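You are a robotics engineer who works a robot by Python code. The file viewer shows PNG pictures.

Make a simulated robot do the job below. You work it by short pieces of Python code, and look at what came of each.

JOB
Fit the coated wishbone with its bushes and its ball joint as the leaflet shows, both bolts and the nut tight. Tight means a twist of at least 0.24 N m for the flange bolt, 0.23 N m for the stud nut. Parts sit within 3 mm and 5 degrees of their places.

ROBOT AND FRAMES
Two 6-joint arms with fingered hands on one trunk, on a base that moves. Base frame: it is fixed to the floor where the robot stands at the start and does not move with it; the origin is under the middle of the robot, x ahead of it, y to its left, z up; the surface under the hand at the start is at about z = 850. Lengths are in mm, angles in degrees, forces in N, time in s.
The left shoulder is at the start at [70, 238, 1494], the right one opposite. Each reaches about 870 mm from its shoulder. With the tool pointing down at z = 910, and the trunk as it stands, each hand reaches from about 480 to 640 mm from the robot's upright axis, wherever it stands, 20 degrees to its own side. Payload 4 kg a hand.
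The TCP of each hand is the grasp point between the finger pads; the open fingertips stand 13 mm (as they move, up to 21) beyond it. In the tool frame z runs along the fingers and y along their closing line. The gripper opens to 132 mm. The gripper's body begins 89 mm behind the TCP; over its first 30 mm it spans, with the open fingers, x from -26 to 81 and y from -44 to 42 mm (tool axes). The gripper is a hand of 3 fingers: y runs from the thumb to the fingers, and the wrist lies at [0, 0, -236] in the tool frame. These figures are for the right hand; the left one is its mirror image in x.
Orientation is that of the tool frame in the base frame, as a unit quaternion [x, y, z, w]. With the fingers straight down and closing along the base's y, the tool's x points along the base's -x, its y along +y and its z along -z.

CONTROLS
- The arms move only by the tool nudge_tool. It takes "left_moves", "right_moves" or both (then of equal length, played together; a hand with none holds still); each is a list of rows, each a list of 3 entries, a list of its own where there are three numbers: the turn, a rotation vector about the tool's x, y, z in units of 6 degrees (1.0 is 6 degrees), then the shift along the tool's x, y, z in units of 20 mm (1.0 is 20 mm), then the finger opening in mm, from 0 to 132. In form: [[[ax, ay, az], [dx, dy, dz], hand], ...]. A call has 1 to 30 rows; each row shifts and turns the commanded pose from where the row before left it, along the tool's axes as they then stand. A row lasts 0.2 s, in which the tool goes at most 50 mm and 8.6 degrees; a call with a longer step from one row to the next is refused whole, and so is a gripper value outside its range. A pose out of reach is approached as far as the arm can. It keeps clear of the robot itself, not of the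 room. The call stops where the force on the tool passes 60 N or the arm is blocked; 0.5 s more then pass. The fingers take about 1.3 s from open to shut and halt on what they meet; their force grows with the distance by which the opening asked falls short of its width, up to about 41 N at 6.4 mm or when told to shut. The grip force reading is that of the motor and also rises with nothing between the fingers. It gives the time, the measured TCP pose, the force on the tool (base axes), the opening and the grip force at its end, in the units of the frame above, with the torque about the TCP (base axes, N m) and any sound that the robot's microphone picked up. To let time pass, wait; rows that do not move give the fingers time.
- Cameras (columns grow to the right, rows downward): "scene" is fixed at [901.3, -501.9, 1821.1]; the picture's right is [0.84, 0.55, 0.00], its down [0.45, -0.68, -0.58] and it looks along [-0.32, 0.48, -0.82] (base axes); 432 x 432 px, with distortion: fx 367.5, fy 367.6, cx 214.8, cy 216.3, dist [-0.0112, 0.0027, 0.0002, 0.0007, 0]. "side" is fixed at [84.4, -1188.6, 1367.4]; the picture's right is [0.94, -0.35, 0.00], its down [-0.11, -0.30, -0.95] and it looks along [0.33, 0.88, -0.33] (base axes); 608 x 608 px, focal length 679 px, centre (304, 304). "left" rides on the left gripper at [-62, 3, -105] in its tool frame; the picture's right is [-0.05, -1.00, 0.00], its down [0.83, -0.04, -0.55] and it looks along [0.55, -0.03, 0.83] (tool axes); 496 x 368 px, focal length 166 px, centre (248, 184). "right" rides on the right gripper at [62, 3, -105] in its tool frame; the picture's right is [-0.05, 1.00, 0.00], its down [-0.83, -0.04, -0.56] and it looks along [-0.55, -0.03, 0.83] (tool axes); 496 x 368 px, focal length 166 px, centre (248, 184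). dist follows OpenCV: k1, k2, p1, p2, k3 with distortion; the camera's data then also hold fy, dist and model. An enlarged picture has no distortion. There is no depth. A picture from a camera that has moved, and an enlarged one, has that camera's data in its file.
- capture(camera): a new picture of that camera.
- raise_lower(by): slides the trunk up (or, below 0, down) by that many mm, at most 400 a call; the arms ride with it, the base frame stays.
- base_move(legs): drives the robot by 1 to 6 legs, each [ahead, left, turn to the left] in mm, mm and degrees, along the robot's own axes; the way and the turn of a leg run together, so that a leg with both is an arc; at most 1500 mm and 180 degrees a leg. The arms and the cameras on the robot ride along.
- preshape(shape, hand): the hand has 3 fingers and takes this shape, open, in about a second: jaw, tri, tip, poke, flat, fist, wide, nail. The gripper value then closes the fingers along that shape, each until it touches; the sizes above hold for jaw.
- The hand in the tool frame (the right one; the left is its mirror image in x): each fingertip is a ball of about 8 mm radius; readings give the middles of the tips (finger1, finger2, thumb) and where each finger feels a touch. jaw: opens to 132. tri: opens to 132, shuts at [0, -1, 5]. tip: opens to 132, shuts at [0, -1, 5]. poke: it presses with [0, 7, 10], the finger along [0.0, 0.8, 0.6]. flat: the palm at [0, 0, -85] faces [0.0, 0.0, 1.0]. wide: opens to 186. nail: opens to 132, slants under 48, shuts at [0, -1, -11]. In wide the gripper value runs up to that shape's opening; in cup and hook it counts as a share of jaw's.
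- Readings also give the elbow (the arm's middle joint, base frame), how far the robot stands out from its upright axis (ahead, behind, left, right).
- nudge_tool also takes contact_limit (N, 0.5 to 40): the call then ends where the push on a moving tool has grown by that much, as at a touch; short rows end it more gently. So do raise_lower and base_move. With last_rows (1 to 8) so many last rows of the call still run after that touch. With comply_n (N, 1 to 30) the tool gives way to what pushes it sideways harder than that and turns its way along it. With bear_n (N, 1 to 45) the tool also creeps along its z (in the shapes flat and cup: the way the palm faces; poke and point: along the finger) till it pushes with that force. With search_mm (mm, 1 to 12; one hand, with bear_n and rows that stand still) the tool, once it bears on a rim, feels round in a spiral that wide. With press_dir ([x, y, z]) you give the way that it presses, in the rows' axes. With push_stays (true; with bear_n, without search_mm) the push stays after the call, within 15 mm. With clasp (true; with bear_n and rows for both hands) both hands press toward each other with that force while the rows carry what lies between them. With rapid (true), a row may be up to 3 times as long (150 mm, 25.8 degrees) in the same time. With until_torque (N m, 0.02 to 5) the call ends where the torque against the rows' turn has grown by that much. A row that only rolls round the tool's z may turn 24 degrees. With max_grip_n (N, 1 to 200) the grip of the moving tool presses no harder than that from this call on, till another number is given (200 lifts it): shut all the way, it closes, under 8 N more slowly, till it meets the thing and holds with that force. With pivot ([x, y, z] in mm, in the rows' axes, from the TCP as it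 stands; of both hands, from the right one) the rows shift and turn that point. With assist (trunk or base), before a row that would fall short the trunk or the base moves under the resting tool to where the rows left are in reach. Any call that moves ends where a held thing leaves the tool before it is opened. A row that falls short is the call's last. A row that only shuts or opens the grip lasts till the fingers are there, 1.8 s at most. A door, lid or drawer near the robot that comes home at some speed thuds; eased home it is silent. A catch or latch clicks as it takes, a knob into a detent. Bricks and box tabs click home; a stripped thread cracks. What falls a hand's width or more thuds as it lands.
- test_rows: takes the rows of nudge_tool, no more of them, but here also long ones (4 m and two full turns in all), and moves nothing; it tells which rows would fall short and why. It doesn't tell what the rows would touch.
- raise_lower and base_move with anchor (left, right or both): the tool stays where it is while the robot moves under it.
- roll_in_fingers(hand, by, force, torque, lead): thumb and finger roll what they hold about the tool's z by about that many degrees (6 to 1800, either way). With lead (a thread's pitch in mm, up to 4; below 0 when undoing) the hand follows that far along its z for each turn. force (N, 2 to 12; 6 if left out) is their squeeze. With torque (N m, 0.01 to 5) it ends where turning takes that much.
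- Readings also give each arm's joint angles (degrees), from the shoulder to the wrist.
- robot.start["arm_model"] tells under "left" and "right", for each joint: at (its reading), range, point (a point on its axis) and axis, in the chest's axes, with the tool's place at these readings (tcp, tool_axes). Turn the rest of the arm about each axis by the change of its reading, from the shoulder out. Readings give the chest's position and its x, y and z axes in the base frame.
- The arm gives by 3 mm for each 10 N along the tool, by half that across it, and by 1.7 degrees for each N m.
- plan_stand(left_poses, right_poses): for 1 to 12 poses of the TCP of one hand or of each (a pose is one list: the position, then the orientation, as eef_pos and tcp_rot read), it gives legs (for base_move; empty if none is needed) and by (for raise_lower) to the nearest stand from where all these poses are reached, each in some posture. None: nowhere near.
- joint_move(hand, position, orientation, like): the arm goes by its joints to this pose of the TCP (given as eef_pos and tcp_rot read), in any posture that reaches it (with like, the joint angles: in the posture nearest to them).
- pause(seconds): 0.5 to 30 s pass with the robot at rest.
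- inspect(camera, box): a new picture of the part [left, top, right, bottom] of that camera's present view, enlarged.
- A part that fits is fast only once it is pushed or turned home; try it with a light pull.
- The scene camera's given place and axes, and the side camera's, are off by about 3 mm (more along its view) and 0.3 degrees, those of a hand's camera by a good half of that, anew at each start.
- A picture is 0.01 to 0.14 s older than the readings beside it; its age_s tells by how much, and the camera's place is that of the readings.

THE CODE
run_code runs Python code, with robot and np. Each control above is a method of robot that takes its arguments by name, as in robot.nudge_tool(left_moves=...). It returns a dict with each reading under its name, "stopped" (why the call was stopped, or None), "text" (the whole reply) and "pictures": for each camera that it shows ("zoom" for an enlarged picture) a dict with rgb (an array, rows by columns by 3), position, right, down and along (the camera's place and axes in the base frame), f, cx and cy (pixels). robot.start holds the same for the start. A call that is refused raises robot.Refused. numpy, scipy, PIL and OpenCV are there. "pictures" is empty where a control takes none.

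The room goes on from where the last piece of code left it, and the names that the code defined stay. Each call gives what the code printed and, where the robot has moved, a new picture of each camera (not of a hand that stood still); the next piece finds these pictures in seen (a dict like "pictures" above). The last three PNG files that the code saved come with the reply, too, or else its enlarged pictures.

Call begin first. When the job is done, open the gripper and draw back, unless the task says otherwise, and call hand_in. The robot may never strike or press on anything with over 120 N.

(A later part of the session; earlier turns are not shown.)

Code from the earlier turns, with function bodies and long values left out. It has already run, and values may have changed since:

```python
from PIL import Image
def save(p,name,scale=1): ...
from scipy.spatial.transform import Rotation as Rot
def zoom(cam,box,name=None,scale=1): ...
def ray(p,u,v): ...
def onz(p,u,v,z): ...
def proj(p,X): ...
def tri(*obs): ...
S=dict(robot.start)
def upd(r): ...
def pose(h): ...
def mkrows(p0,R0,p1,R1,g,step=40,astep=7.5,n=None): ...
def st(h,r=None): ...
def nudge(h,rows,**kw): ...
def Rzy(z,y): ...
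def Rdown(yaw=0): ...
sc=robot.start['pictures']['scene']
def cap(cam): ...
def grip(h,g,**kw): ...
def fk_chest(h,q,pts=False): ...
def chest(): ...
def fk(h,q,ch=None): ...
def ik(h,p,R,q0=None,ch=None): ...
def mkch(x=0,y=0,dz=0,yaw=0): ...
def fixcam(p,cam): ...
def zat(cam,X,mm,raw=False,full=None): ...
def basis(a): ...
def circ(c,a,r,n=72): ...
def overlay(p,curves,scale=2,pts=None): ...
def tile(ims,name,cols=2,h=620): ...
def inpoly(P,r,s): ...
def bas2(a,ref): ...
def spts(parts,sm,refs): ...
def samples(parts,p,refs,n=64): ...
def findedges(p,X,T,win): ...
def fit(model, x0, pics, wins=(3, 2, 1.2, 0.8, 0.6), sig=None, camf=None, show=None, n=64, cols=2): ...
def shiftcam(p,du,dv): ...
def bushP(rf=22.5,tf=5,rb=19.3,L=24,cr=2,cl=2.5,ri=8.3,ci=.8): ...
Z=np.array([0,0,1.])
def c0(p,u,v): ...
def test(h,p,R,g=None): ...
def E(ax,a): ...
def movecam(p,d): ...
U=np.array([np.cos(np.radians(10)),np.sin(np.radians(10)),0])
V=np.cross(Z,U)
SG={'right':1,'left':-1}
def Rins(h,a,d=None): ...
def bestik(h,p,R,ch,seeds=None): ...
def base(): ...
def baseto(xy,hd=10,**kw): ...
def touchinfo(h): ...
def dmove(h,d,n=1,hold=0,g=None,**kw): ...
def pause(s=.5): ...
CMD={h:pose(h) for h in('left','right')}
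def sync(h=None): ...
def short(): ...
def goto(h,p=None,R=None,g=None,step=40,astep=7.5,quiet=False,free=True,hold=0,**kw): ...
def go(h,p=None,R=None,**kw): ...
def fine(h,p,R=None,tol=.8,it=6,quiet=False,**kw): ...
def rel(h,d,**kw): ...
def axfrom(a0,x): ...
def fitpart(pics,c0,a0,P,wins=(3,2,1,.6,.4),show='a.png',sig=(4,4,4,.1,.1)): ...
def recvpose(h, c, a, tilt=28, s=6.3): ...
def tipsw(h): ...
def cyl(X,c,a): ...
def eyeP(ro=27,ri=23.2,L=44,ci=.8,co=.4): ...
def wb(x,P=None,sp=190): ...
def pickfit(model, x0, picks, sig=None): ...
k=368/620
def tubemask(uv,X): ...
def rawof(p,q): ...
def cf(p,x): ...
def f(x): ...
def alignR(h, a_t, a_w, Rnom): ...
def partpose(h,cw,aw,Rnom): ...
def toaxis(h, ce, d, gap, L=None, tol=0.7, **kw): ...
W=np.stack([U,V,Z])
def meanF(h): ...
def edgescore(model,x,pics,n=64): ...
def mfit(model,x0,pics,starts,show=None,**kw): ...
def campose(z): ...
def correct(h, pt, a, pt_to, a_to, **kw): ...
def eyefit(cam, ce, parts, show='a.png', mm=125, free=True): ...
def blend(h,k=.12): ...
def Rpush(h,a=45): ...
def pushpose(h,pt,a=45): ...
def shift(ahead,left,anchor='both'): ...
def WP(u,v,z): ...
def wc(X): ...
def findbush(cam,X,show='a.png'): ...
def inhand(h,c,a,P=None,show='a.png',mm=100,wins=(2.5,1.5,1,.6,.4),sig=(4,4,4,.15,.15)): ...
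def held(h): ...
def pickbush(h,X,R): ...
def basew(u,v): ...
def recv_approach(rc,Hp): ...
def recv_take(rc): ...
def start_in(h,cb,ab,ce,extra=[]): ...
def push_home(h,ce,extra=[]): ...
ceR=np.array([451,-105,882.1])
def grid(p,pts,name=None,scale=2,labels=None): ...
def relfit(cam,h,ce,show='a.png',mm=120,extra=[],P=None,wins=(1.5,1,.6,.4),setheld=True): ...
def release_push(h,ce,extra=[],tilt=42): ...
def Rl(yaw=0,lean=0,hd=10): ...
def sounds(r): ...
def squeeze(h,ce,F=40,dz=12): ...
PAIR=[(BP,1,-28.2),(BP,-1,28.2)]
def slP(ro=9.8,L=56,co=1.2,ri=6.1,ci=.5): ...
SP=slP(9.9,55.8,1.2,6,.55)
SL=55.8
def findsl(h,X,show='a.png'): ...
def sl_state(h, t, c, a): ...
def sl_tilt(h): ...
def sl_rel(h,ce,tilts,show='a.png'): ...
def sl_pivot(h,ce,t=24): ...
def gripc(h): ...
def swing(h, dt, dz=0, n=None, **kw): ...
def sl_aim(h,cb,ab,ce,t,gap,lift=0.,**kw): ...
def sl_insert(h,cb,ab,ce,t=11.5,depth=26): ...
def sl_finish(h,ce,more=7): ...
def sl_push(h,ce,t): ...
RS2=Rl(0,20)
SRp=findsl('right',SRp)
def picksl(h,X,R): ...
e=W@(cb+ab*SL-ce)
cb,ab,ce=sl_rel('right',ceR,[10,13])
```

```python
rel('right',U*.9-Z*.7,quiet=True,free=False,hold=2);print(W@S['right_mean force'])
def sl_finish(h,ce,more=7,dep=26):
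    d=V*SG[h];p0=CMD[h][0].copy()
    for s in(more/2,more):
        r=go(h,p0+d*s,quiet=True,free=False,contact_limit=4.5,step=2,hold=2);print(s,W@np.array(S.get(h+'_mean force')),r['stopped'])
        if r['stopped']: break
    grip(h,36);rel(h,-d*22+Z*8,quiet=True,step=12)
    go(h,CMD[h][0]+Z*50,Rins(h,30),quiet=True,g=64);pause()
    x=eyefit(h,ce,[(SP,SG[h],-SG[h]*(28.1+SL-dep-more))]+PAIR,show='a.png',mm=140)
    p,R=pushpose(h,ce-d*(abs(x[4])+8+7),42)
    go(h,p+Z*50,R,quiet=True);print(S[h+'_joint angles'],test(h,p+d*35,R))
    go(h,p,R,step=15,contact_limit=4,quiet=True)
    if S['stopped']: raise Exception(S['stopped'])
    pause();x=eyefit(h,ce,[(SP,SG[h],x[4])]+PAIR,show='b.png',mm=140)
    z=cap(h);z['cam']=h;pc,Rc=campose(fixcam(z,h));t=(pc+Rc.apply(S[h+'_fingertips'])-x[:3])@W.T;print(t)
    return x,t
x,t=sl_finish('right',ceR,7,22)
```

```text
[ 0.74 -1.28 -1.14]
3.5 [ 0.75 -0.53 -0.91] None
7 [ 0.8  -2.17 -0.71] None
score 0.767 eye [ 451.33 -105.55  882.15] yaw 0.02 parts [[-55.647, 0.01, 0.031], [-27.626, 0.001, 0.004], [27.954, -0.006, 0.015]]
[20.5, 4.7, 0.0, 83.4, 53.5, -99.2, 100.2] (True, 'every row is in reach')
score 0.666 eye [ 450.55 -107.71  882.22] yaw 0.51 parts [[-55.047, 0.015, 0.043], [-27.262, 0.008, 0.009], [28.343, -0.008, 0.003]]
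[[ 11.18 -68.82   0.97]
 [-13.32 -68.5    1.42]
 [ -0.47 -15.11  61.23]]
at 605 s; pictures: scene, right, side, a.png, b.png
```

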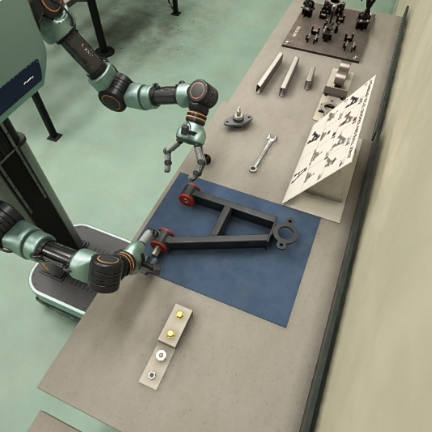

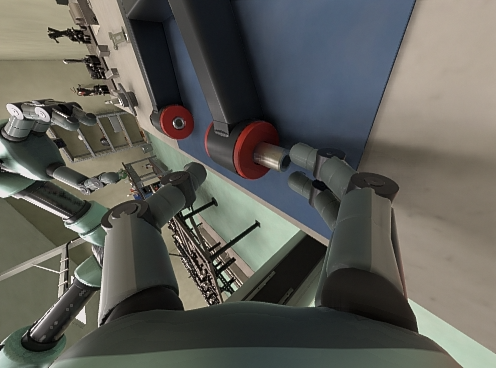

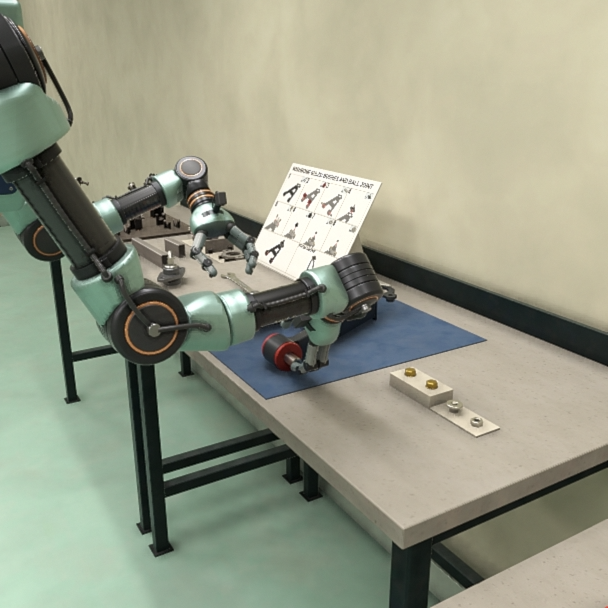

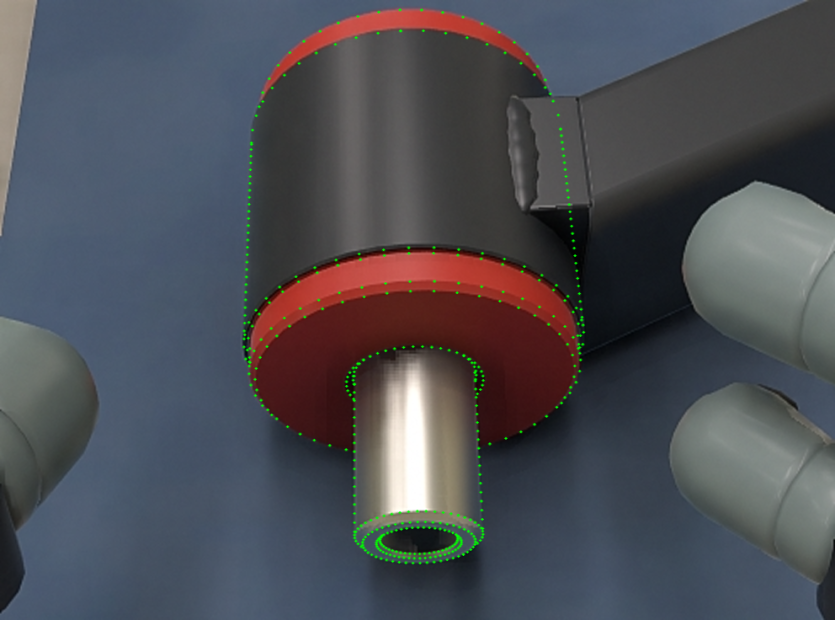

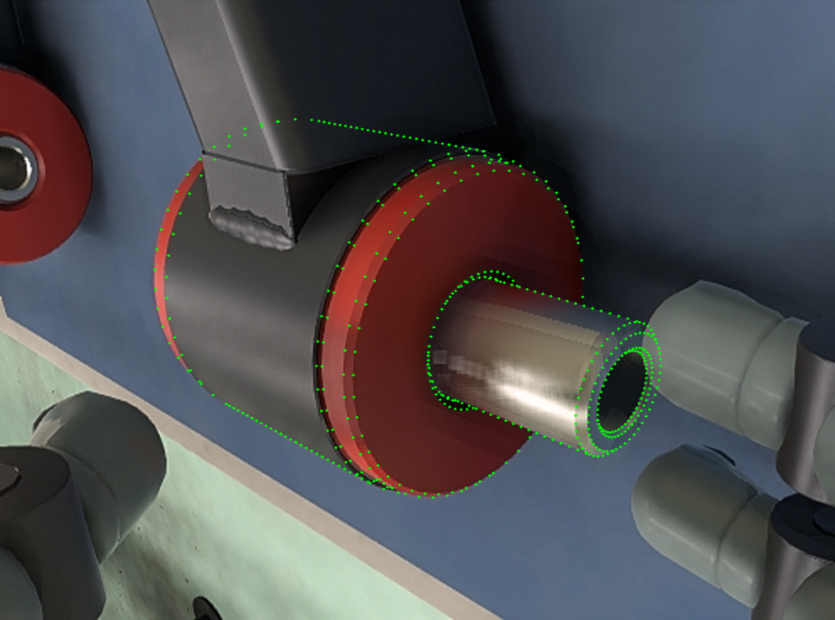

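```python
t2=t.copy();t2[:,2]+=.7
sl_push('right',ceR,t2)
x=eyefit('left',ceR,[(SP,-1,28)]+PAIR,show='b.png',mm=100)
```

```text
-25.2 [  2.34 -62.79  -2.32] [-0.13 -0.35  0.65] None []
-20.2 [  1.52 -57.67  -2.22] [ 0.06 -0.29 -0.16] None []
-15.2 [  1.3  -53.16  -2.62] [-0.33 -0.3   0.  ] None []
-10.2 [  1.45 -47.09  -1.42] [-0.39  0.01 -0.06] None []
-5.2 [  1.29 -41.68  -3.62] [-0.05 -0.14 -0.25] None []
-2.0 [  0.96 -40.1   -2.62] [-0.06 -0.03 -0.05] None []
-0.5 [  2.47 -37.31  -3.4 ] [ 0.   -0.21  0.19] None []
1.0 [  2.48 -36.26  -2.83] [-0.21 -0.65  0.08] None []
2.5 [  2.16 -35.35  -3.48] [ 0.03 -1.82  0.48] None []
4.0 [  1.76 -35.66  -2.65] [-0.25 -3.08  0.32] None []
5.5 [  1.42 -35.34  -2.57] [ 0.94 -4.6   0.67] None []
7.0 [  0.79 -34.45  -2.57] [ 0.85 -6.34  0.44] None []
['right_fingertips: [[11.7, 40.0, 5.6], [-12.1, 40.6, 5.4], [0.5, -41.1, 4.5]]', 'right_touch: [[10.5, 37.5, 10.2], [-12.8, 38.6, 12.2], -]'] []
score 0.578 eye [ 451.24 -105.91  882.38] yaw 0.42 parts [[-27.808, -0.009, 0.032], [-28.198, 0.004, 0.002], [27.88, -0.021, 0.008]]
score 0.677 eye [ 450.79 -103.54  883.03] yaw -0.13 parts [[28.223, -0.003, 0.022], [-28.0, -0.01, 0.029], [27.498, -0.0, 0.012]]
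at 622 s; pictures: scene, right, side, a.png, b.png
```

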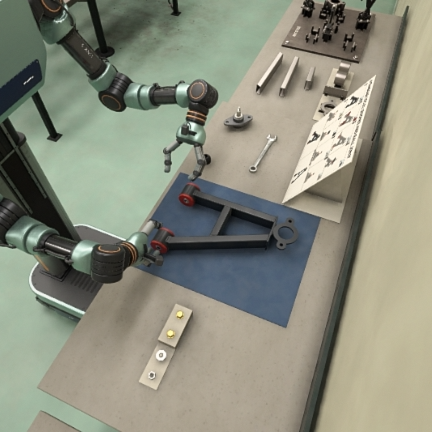

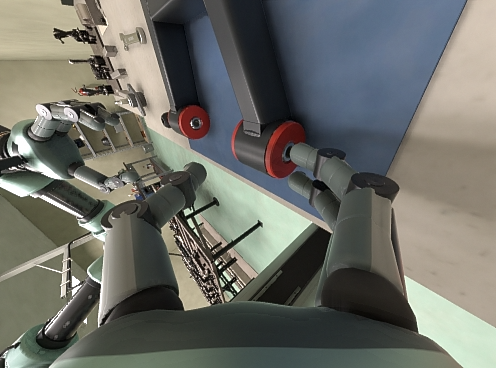

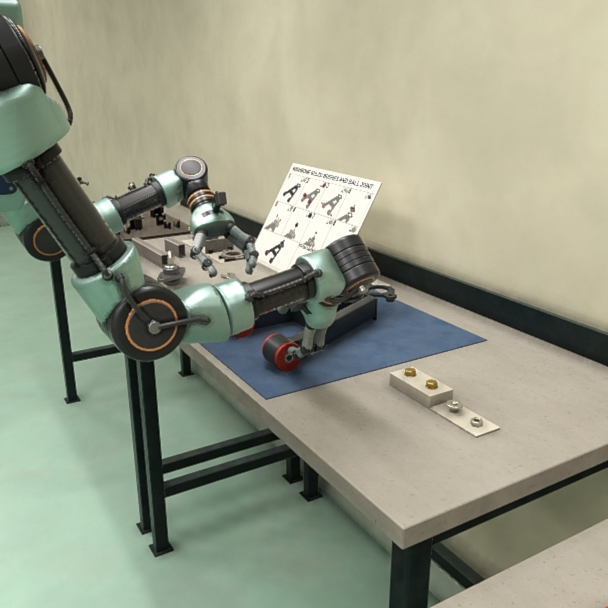

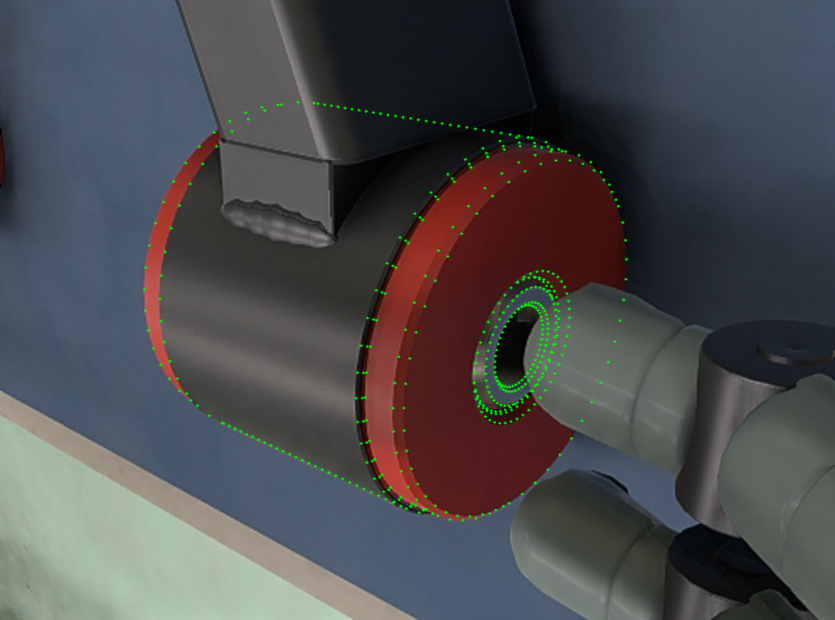

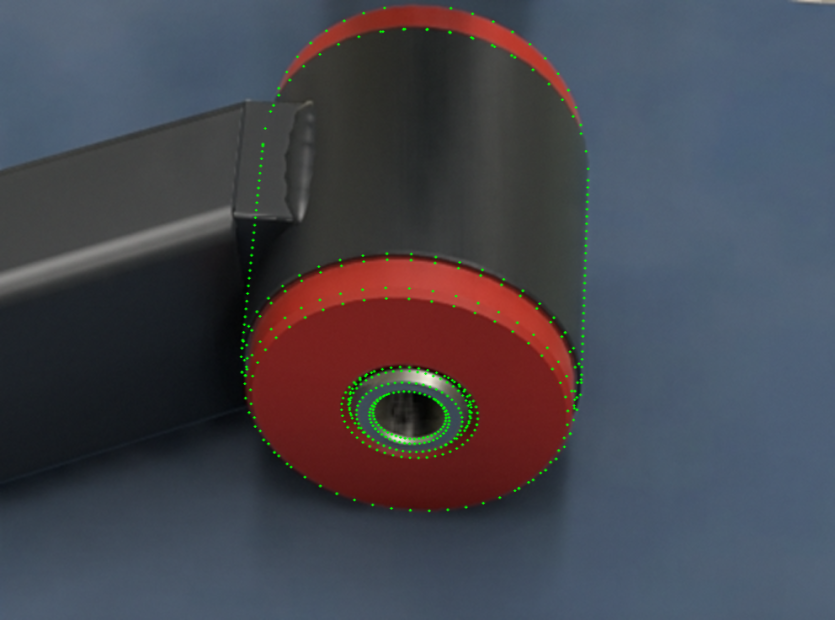

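```python
rel('right',-V*10+Z*55,quiet=True)
go('right',WP(0,-230,120),Rins('right',38),quiet=True)
go('left',WP(-40,130,150),Rins('left',35),quiet=True)
upd(robot.raise_lower(by=60));pause();sync()
basew(-520,230);print(wc(pose('left')[0]),wc(pose('right')[0]))
BJ=np.array([355.5,495.5,850.])
vb=[]
for dp,R in[((-30*V+Z*130),Rins('left',60)),((Z*135-20*U),Rl(-135,20)),((Z*130+10*U),Rl(180,10))]:
    go('left',BJ+dp,R,quiet=True,g=100);pause();vb.append(zat('left',BJ+Z*45,150));print(S['left_joint angles'])
vb.append(zat('side',BJ+Z*45,150))
tile([p['rgb'] for p in vb],'a.png')
```

```text
base [-119.2, 125.5, 10.1] None [-112.5, 120.6, 1426.0]
[-31.12 411.46 211.1 ] [  8.04  52.5  180.7 ]
[22.9, 17.8, 0.0, 76.8, 47.5, -100.8, 1.3]
[4.1, 10.5, 0.0, 109.3, 10.0, -92.9, -41.5]
[16.6, 8.0, 0.0, 94.5, 8.1, -101.0, -89.6]
at 639 s; pictures: scene, right, left, side, a.png
```

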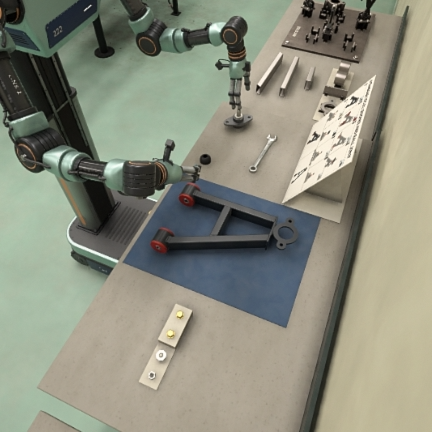

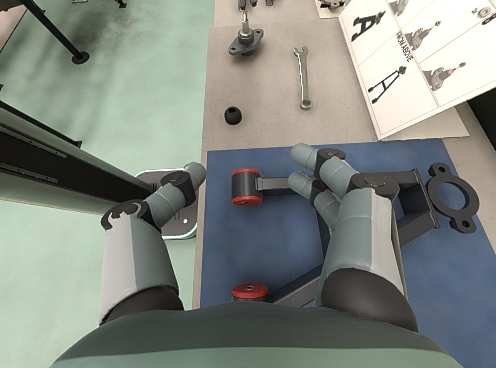

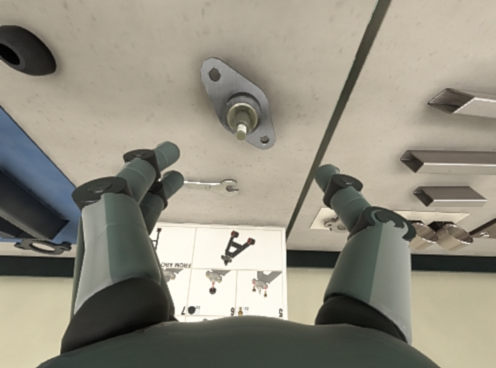

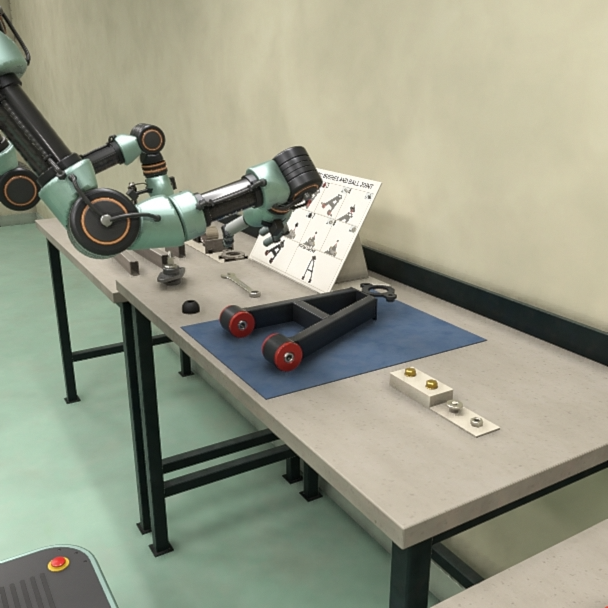

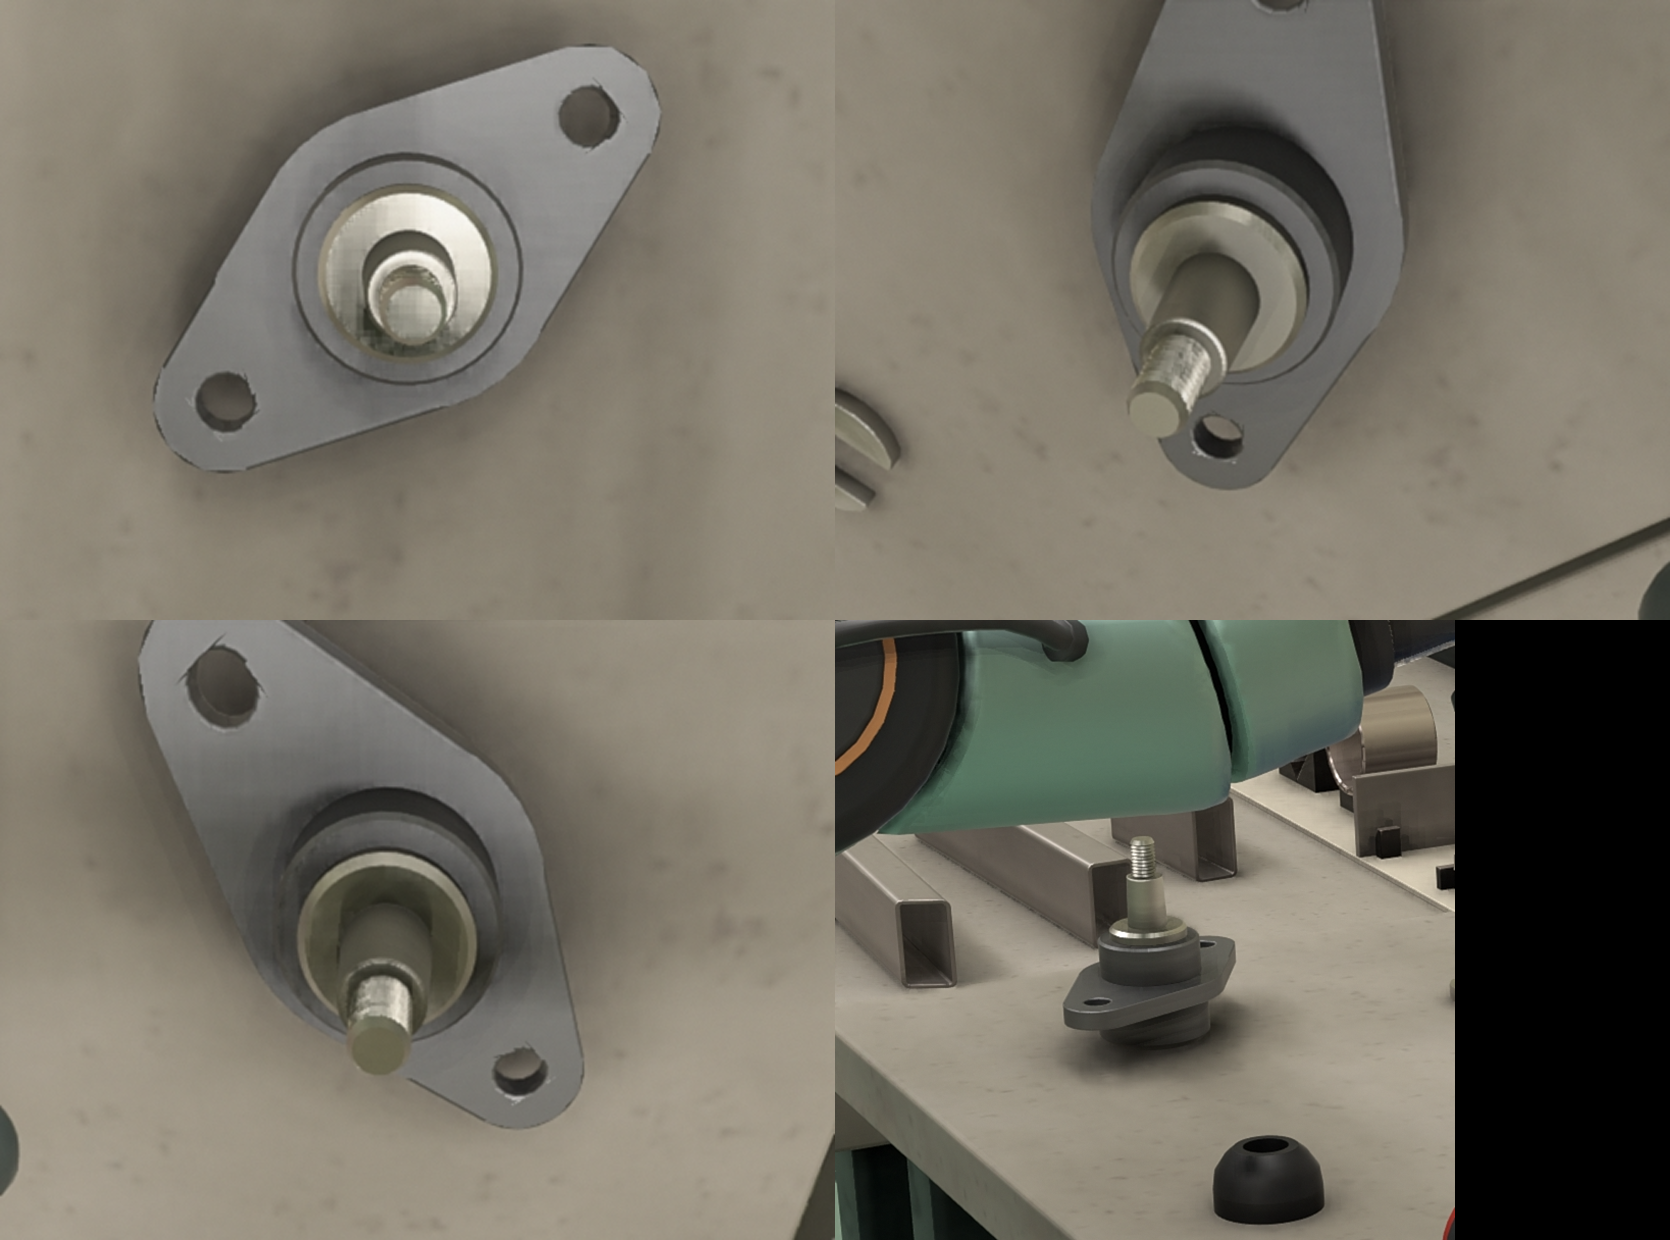

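```python
ks=608/620
Ts=tri((vb[0],413*k,314*k),(vb[1],322*k,414*k),(vb[2],379*k,427*k));print('stud top',Ts, tri((vb[3],308*ks,219*ks),(vb[0],413*k,314*k)))
H1=tri((vb[0],589*k,116*k),(vb[2],223*k,67*k));print(H1)
H2=tri((vb[0],226*k,402*k),(vb[1],383*k,436*k),(vb[2],520*k,452*k));print(H2)
print('disc',tri((vb[0],408*k,273*k),(vb[1],383*k,288*k),(vb[2],387*k,320*k)))
d=H2[0]-H1[0];print(np.linalg.norm(d),np.degrees(np.arctan2(d[1],d[0])),(H1[0]+H2[0])/2)
# heights and radii from the side picture
c0_=(H1[0]+H2[0])/2;pv=vb[3];dist=(c0_-pv['position'])@pv['along'];mmpx=dist/pv['f']*ks;print('mm per tile px',mmpx, 'elev',np.degrees(np.arcsin((pv['position']-c0_)[2]/np.linalg.norm(pv['position']-c0_))))
zz=zoom('side',[121,218,223,320]);zz['cam']='side'
Image.fromarray(zz['rgb'][180:450,170:440]).resize((1080,1080),Image.BICUBIC).save('a.png')
```

```text
stud top (array([359.05, 490.03, 934.64]), [0.76, 0.24, 0.73]) (array([357.63, 489.39, 935.59]), [1.44, 1.44])
(array([330.4 , 454.85, 876.07]), [1.01, 1.01])
(array([387.55, 524.62, 876.49]), [0.96, 0.2, 1.05])
disc (array([359.07, 489.72, 894.67]), [0.82, 0.42, 0.95])
90.1957288403932 50.6783695626527 [358.97 489.73 876.28]
mm per tile px 0.4205271356175115 elev 16.10787555316334
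at 639 s; pictures: a.png
```

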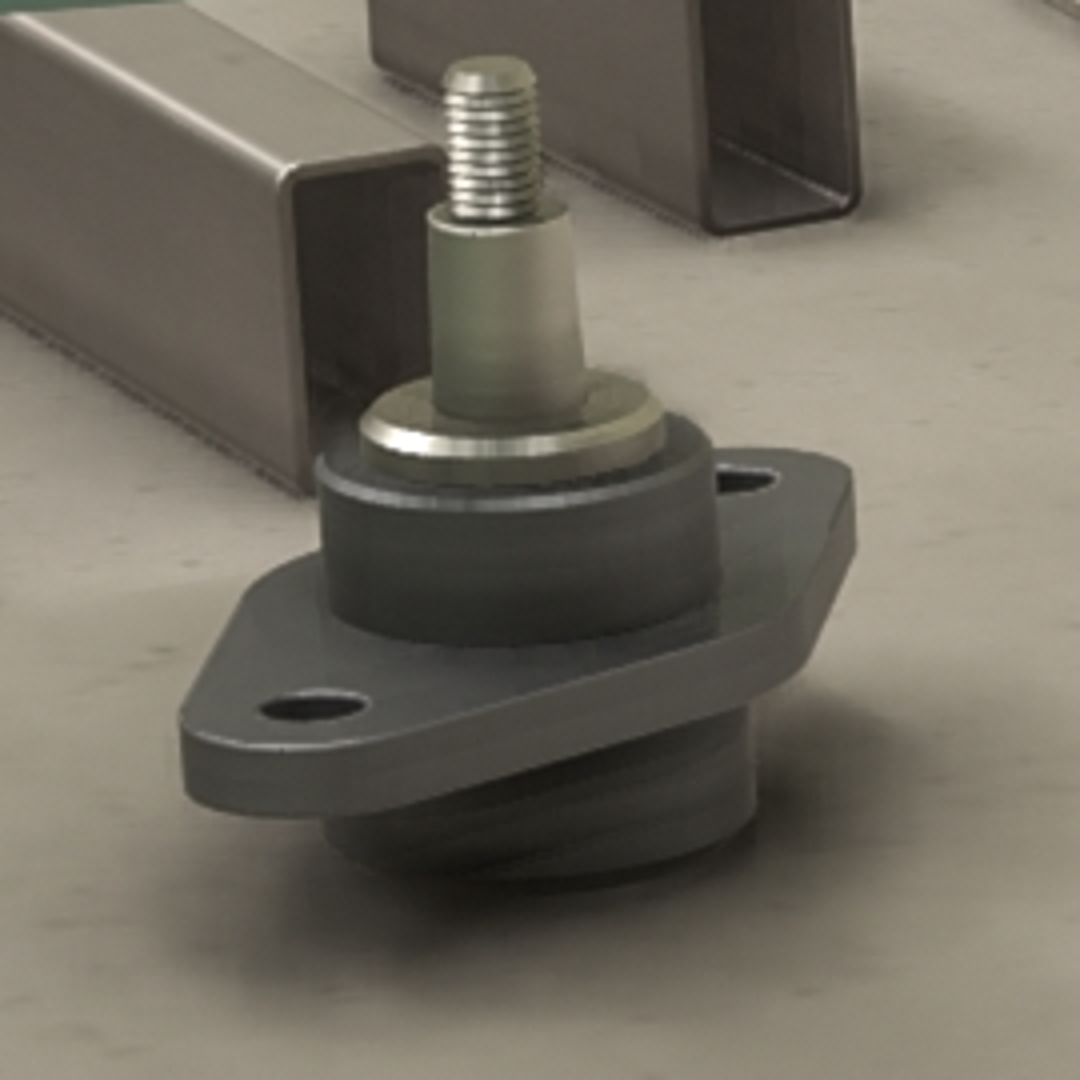

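```python
def bjP(rc=21.5,hc=14.3,rd=16.5,hd=18.5,r1=8.2,r2=7.5,h2=41,rt=5.0,ht=58.4):
    # s=0 at the flange's top
    return [(0,-8),(rc,-8),(rc,0),(rc,hc-.8),(rc-.8,hc),(rd,hc),(rd,hd-1.3),(rd-1.3,hd),(r1,hd),(r2,h2-.7),(r2-.7,h2),(rt,h2),(rt,ht-1.2),(rt-1.2,ht),(0,ht)]
def holeP(r=5.5,t=8): return [(r,-t),(r+4,-t),(r+4,0),(r,0)]
def bj(c,a,e,P=None,rh=5.5,hs=45):
    a=np.array(a)/np.linalg.norm(a);e=e-a*(e@a);e=e/np.linalg.norm(e)
    return [(c,a,P or BJP,[2,3,4,5,6,7,8,9,10,13]),(c+e*hs,a,holeP(rh),[]),(c-e*hs,a,holeP(rh),[]),(c+e*hs,a,[(rh,-.01),(rh+.01,-.01),(rh+.01,0),(rh,0)],[3]),(c-e*hs,a,[(rh,-.01),(rh+.01,-.01),(rh+.01,0),(rh,0)],[3])]
def dirz(deg): return np.array([np.cos(np.radians(deg)),np.sin(np.radians(deg)),0])
x0=np.r_[50.7,21.5,14.3,16.5,18.5,8.2,7.5,41,5,58.4,5.5,np.tile([359,489.7,876.3],3)]
x=fit(lambda x,i:bj(x[11+3*i:14+3*i],Z,dirz(x[0]),bjP(*x[1:10]),x[10]),x0,vb[:3],wins=(1.2,1,.8,.6,.4,.3),sig=[1]+[.7]*10+[1,1,.3]*3,show='a.png');print(x)
BJP=bjP(*x[1:10]);RH=x[10]
```

```text
fit med/n [(0.08, 658), (0.12, 507), (0.11, 556)]
[ 50.72  21.04  16.04  16.18  18.72   8.09   7.64  41.53   5.13  58.9    5.77 358.81 489.   876.37 359.25 489.84 876.48 359.38 490.84 876.32]
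at 639 s; pictures: a.png
```

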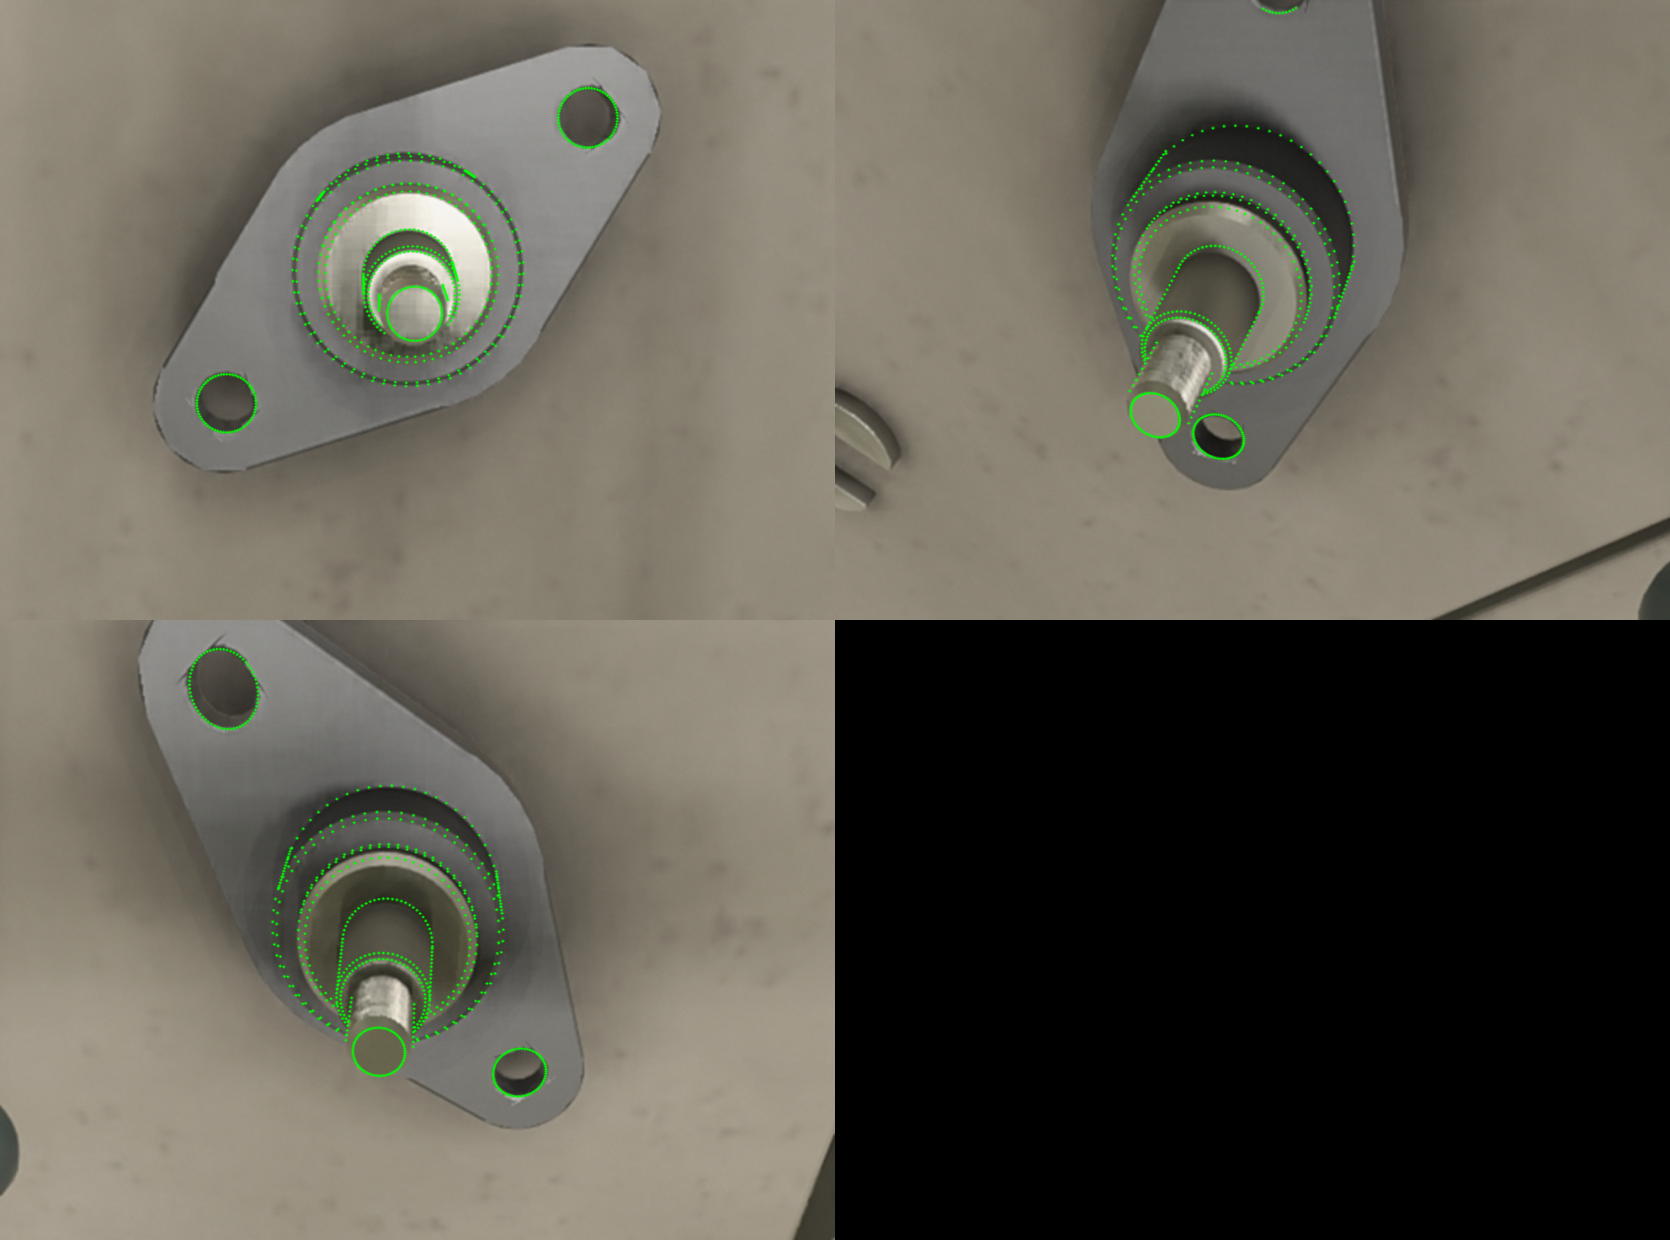

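```python
x0=x.copy();x0[4]=21;x0[7]=44;x0[3]=16
x=fit(lambda x,i:bj(x[11+3*i:14+3*i],Z,dirz(x[0]),bjP(*x[1:10]),x[10]),x0,vb[:3],wins=(.8,.6,.4,.3),sig=[1]+[.7]*10+[1,1,.3]*3,show='b.png');print(x)
BJP=bjP(*x[1:10]);RH=x[10];BJX=x[1:10]
BJc=np.array([359.1,489.9,876.3])
RJ=Rdown(50.7-180)
def bjfit(h,c,a,e,show='a.png',mm=150,free=False,z=None):
    z=z or zat(h,c+a*15,mm);dn=np.array(z['down']);rt=np.array(z['right'])
    m=lambda x,i:bj(x[:3],axfrom(a,x[3:5]),Rot.from_rotvec(a*np.radians(x[5])).apply(e),rh=RH)
    x=mfit(m,np.r_[c,0,0,0],[z],[np.r_[d,0,0,0] for d in(0*dn,1.5*dn,-1.5*dn,1.5*rt,-1.5*rt)],wins=(2,1,.6,.4),sig=[3,3,3,.05 if free else .003,.05 if free else .003,2],show=show,n=48)
    a2=axfrom(a,x[3:5]);e2=Rot.from_rotvec(a*np.radians(x[5])).apply(e);e2=e2-a2*(e2@a2)
    return x[:3],a2,e2/np.linalg.norm(e2),z
go('left',BJc+Z*85,RJ,g=64,quiet=True)
go('left',BJc+Z*45,RJ,quiet=True);pause()
c,a,e,z=bjfit('left',BJc,Z,dirz(50.7));pc,Rc=campose(z);print(c,e,Rc.inv().apply(c-pc),Rc.inv().apply(e))
```

```text
fit med/n [(0.07, 665), (0.08, 583), (0.1, 622)]
[ 50.75  20.96  16.74  15.98  21.52   8.09   7.49  43.59   5.13  59.12   5.82 358.88 488.87 876.4  359.11 489.72 876.56 359.24 490.83 876.39]
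score 0.719 [358.41 490.45 876.61] [0.64 0.77 0.  ] [-0.29  2.22 44.61] [ 1. -0.  0.]
at 642 s; pictures: scene, left, side, b.png, a.png
```

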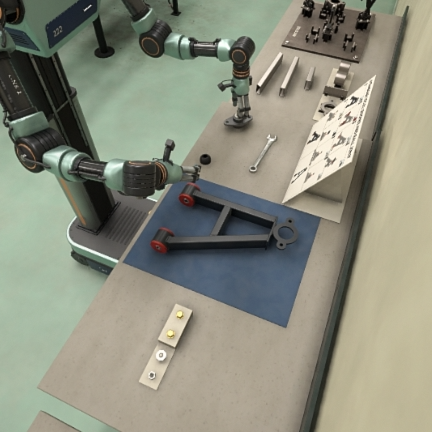

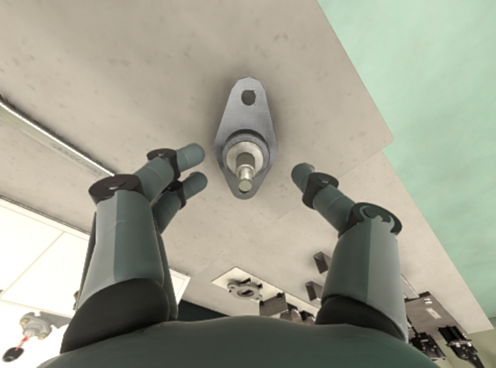

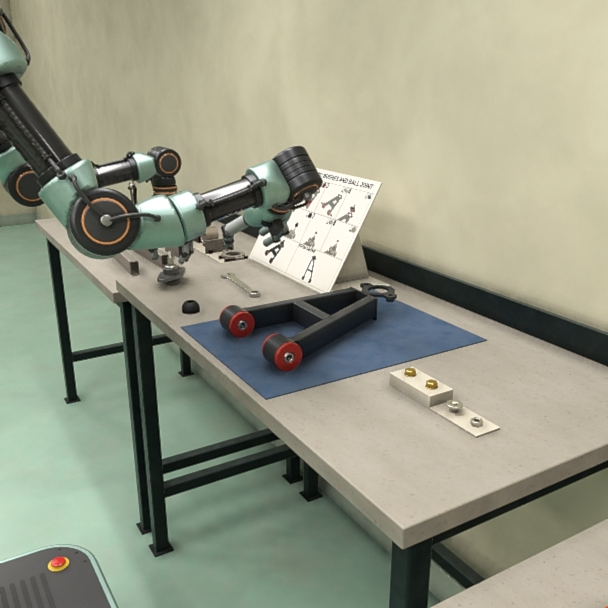

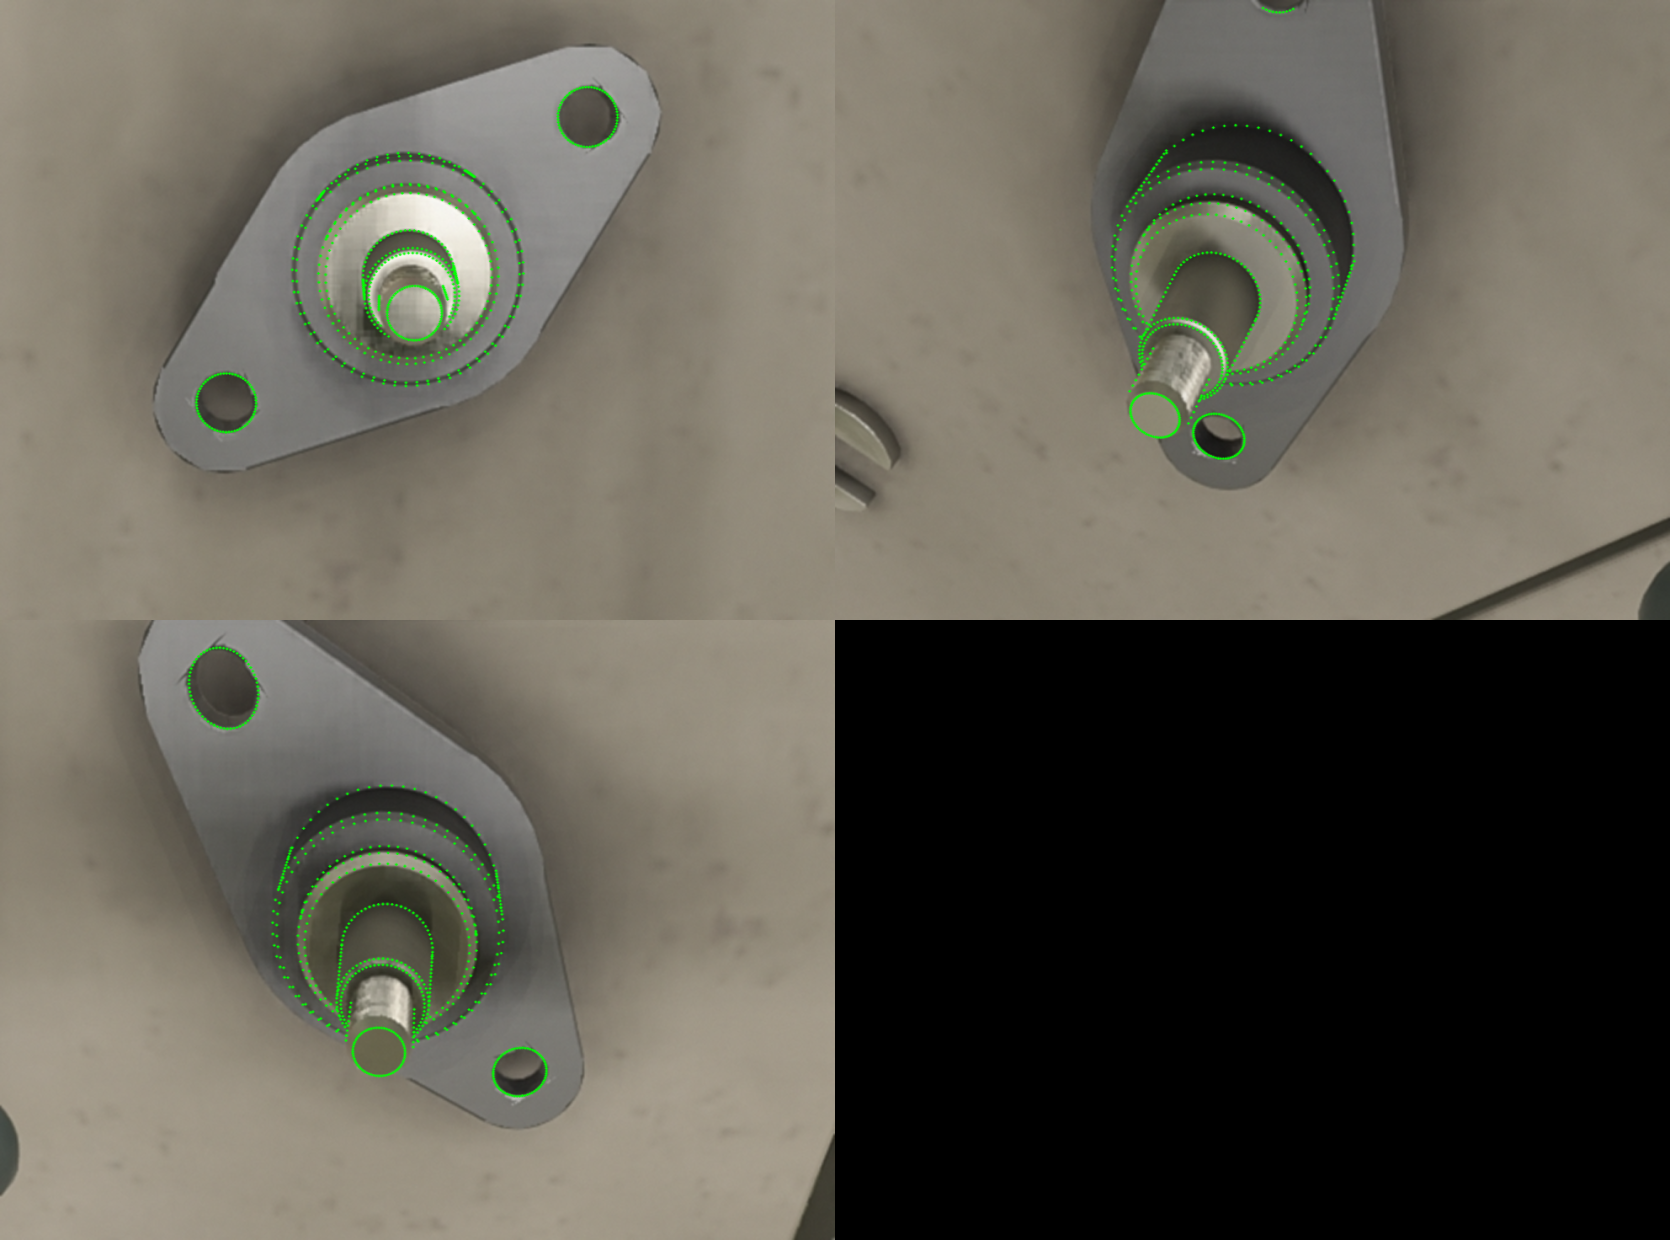

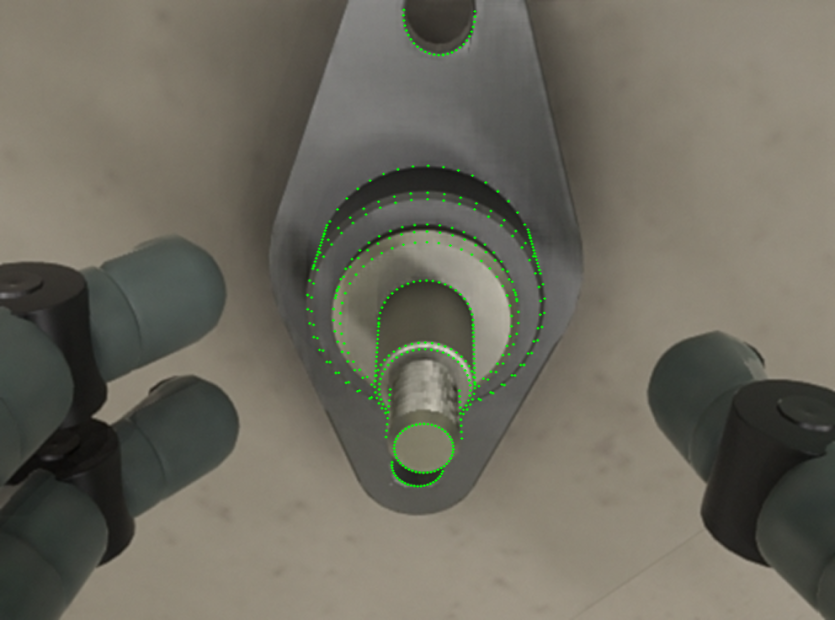

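```python
def tomove(h,pt_t,want_t,**kw):
    # shift the hand so that a fixed point, seen at pt_t in the tool frame, comes to lie at want_t
    p,R=CMD[h];kw.setdefault('quiet',True);kw.setdefault('free',False);return go(h,p+R.apply(np.array(pt_t)-np.array(want_t)),R,**kw)
tomove('left',Rc.inv().apply(c-pc),[0,1.2,15.3],step=10,contact_limit=4);print(S['stopped'])
grip('left',50);grip('left',0,max_grip_n=25);pause();touchinfo('left');st('left')
rel('left',Z*30,step=8,quiet=True);print(meanF('left'));touchinfo('left')
def bjheld(h,c_t,a_t,e_t,show='a.png'):
    p,R=pose(h);z=zat(h,p+R.apply(c_t+np.array([-14.*-SG[h]*1,0,0]))-R.apply([0,0,8]),175);p,R=campose(z)
    c,a,e,z=bjfit(h,p+R.apply(c_t),R.apply(a_t),R.apply(e_t),free=True,z=z,show=show)
    out=R.inv().apply(c-p),R.inv().apply(a),R.inv().apply(e);print(out[0],out[1].round(3),out[2].round(3));return out
HB=bjheld('left',np.array([0,1.2,15.3]),np.array([0,0,-1.]),np.array([1.,0,0]))
```

```text
None
['left_fingertips: [[-11.8, 25.7, 4.4], [12.3, 30.7, 6.0], [-0.2, -24.6, 2.9]]', 'left_touch: [[-9.2, 19.8, 4.5], [6.7, 31.6, 14.3], [-0.1, -20.1, 5.3]]'] []
left t 647.1 p [356.8 490.  892.7] z [-0.  0. -1.] y [ 0.77 -0.64 -0.  ] F [-0.7, 1.0, 0.0] T [0.01, -0.07, -0.01] gap 37.5 gf 24.9 stop None
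[-0.04 -0.22 -6.46]
['left_fingertips: [[-12.4, 26.0, 5.0], [12.0, 25.9, 5.0], [0.5, -23.6, 2.3]]', 'left_touch: [[-10.4, 20.3, 4.4], [10.5, 22.5, 4.7], [-0.3, -18.4, 3.9]]'] []
score 0.622 [ 0.27  2.13 15.52] [ 0.03  0.04 -1.  ] [1.   0.   0.03]
at 649 s; pictures: scene, left, side, a.png
```

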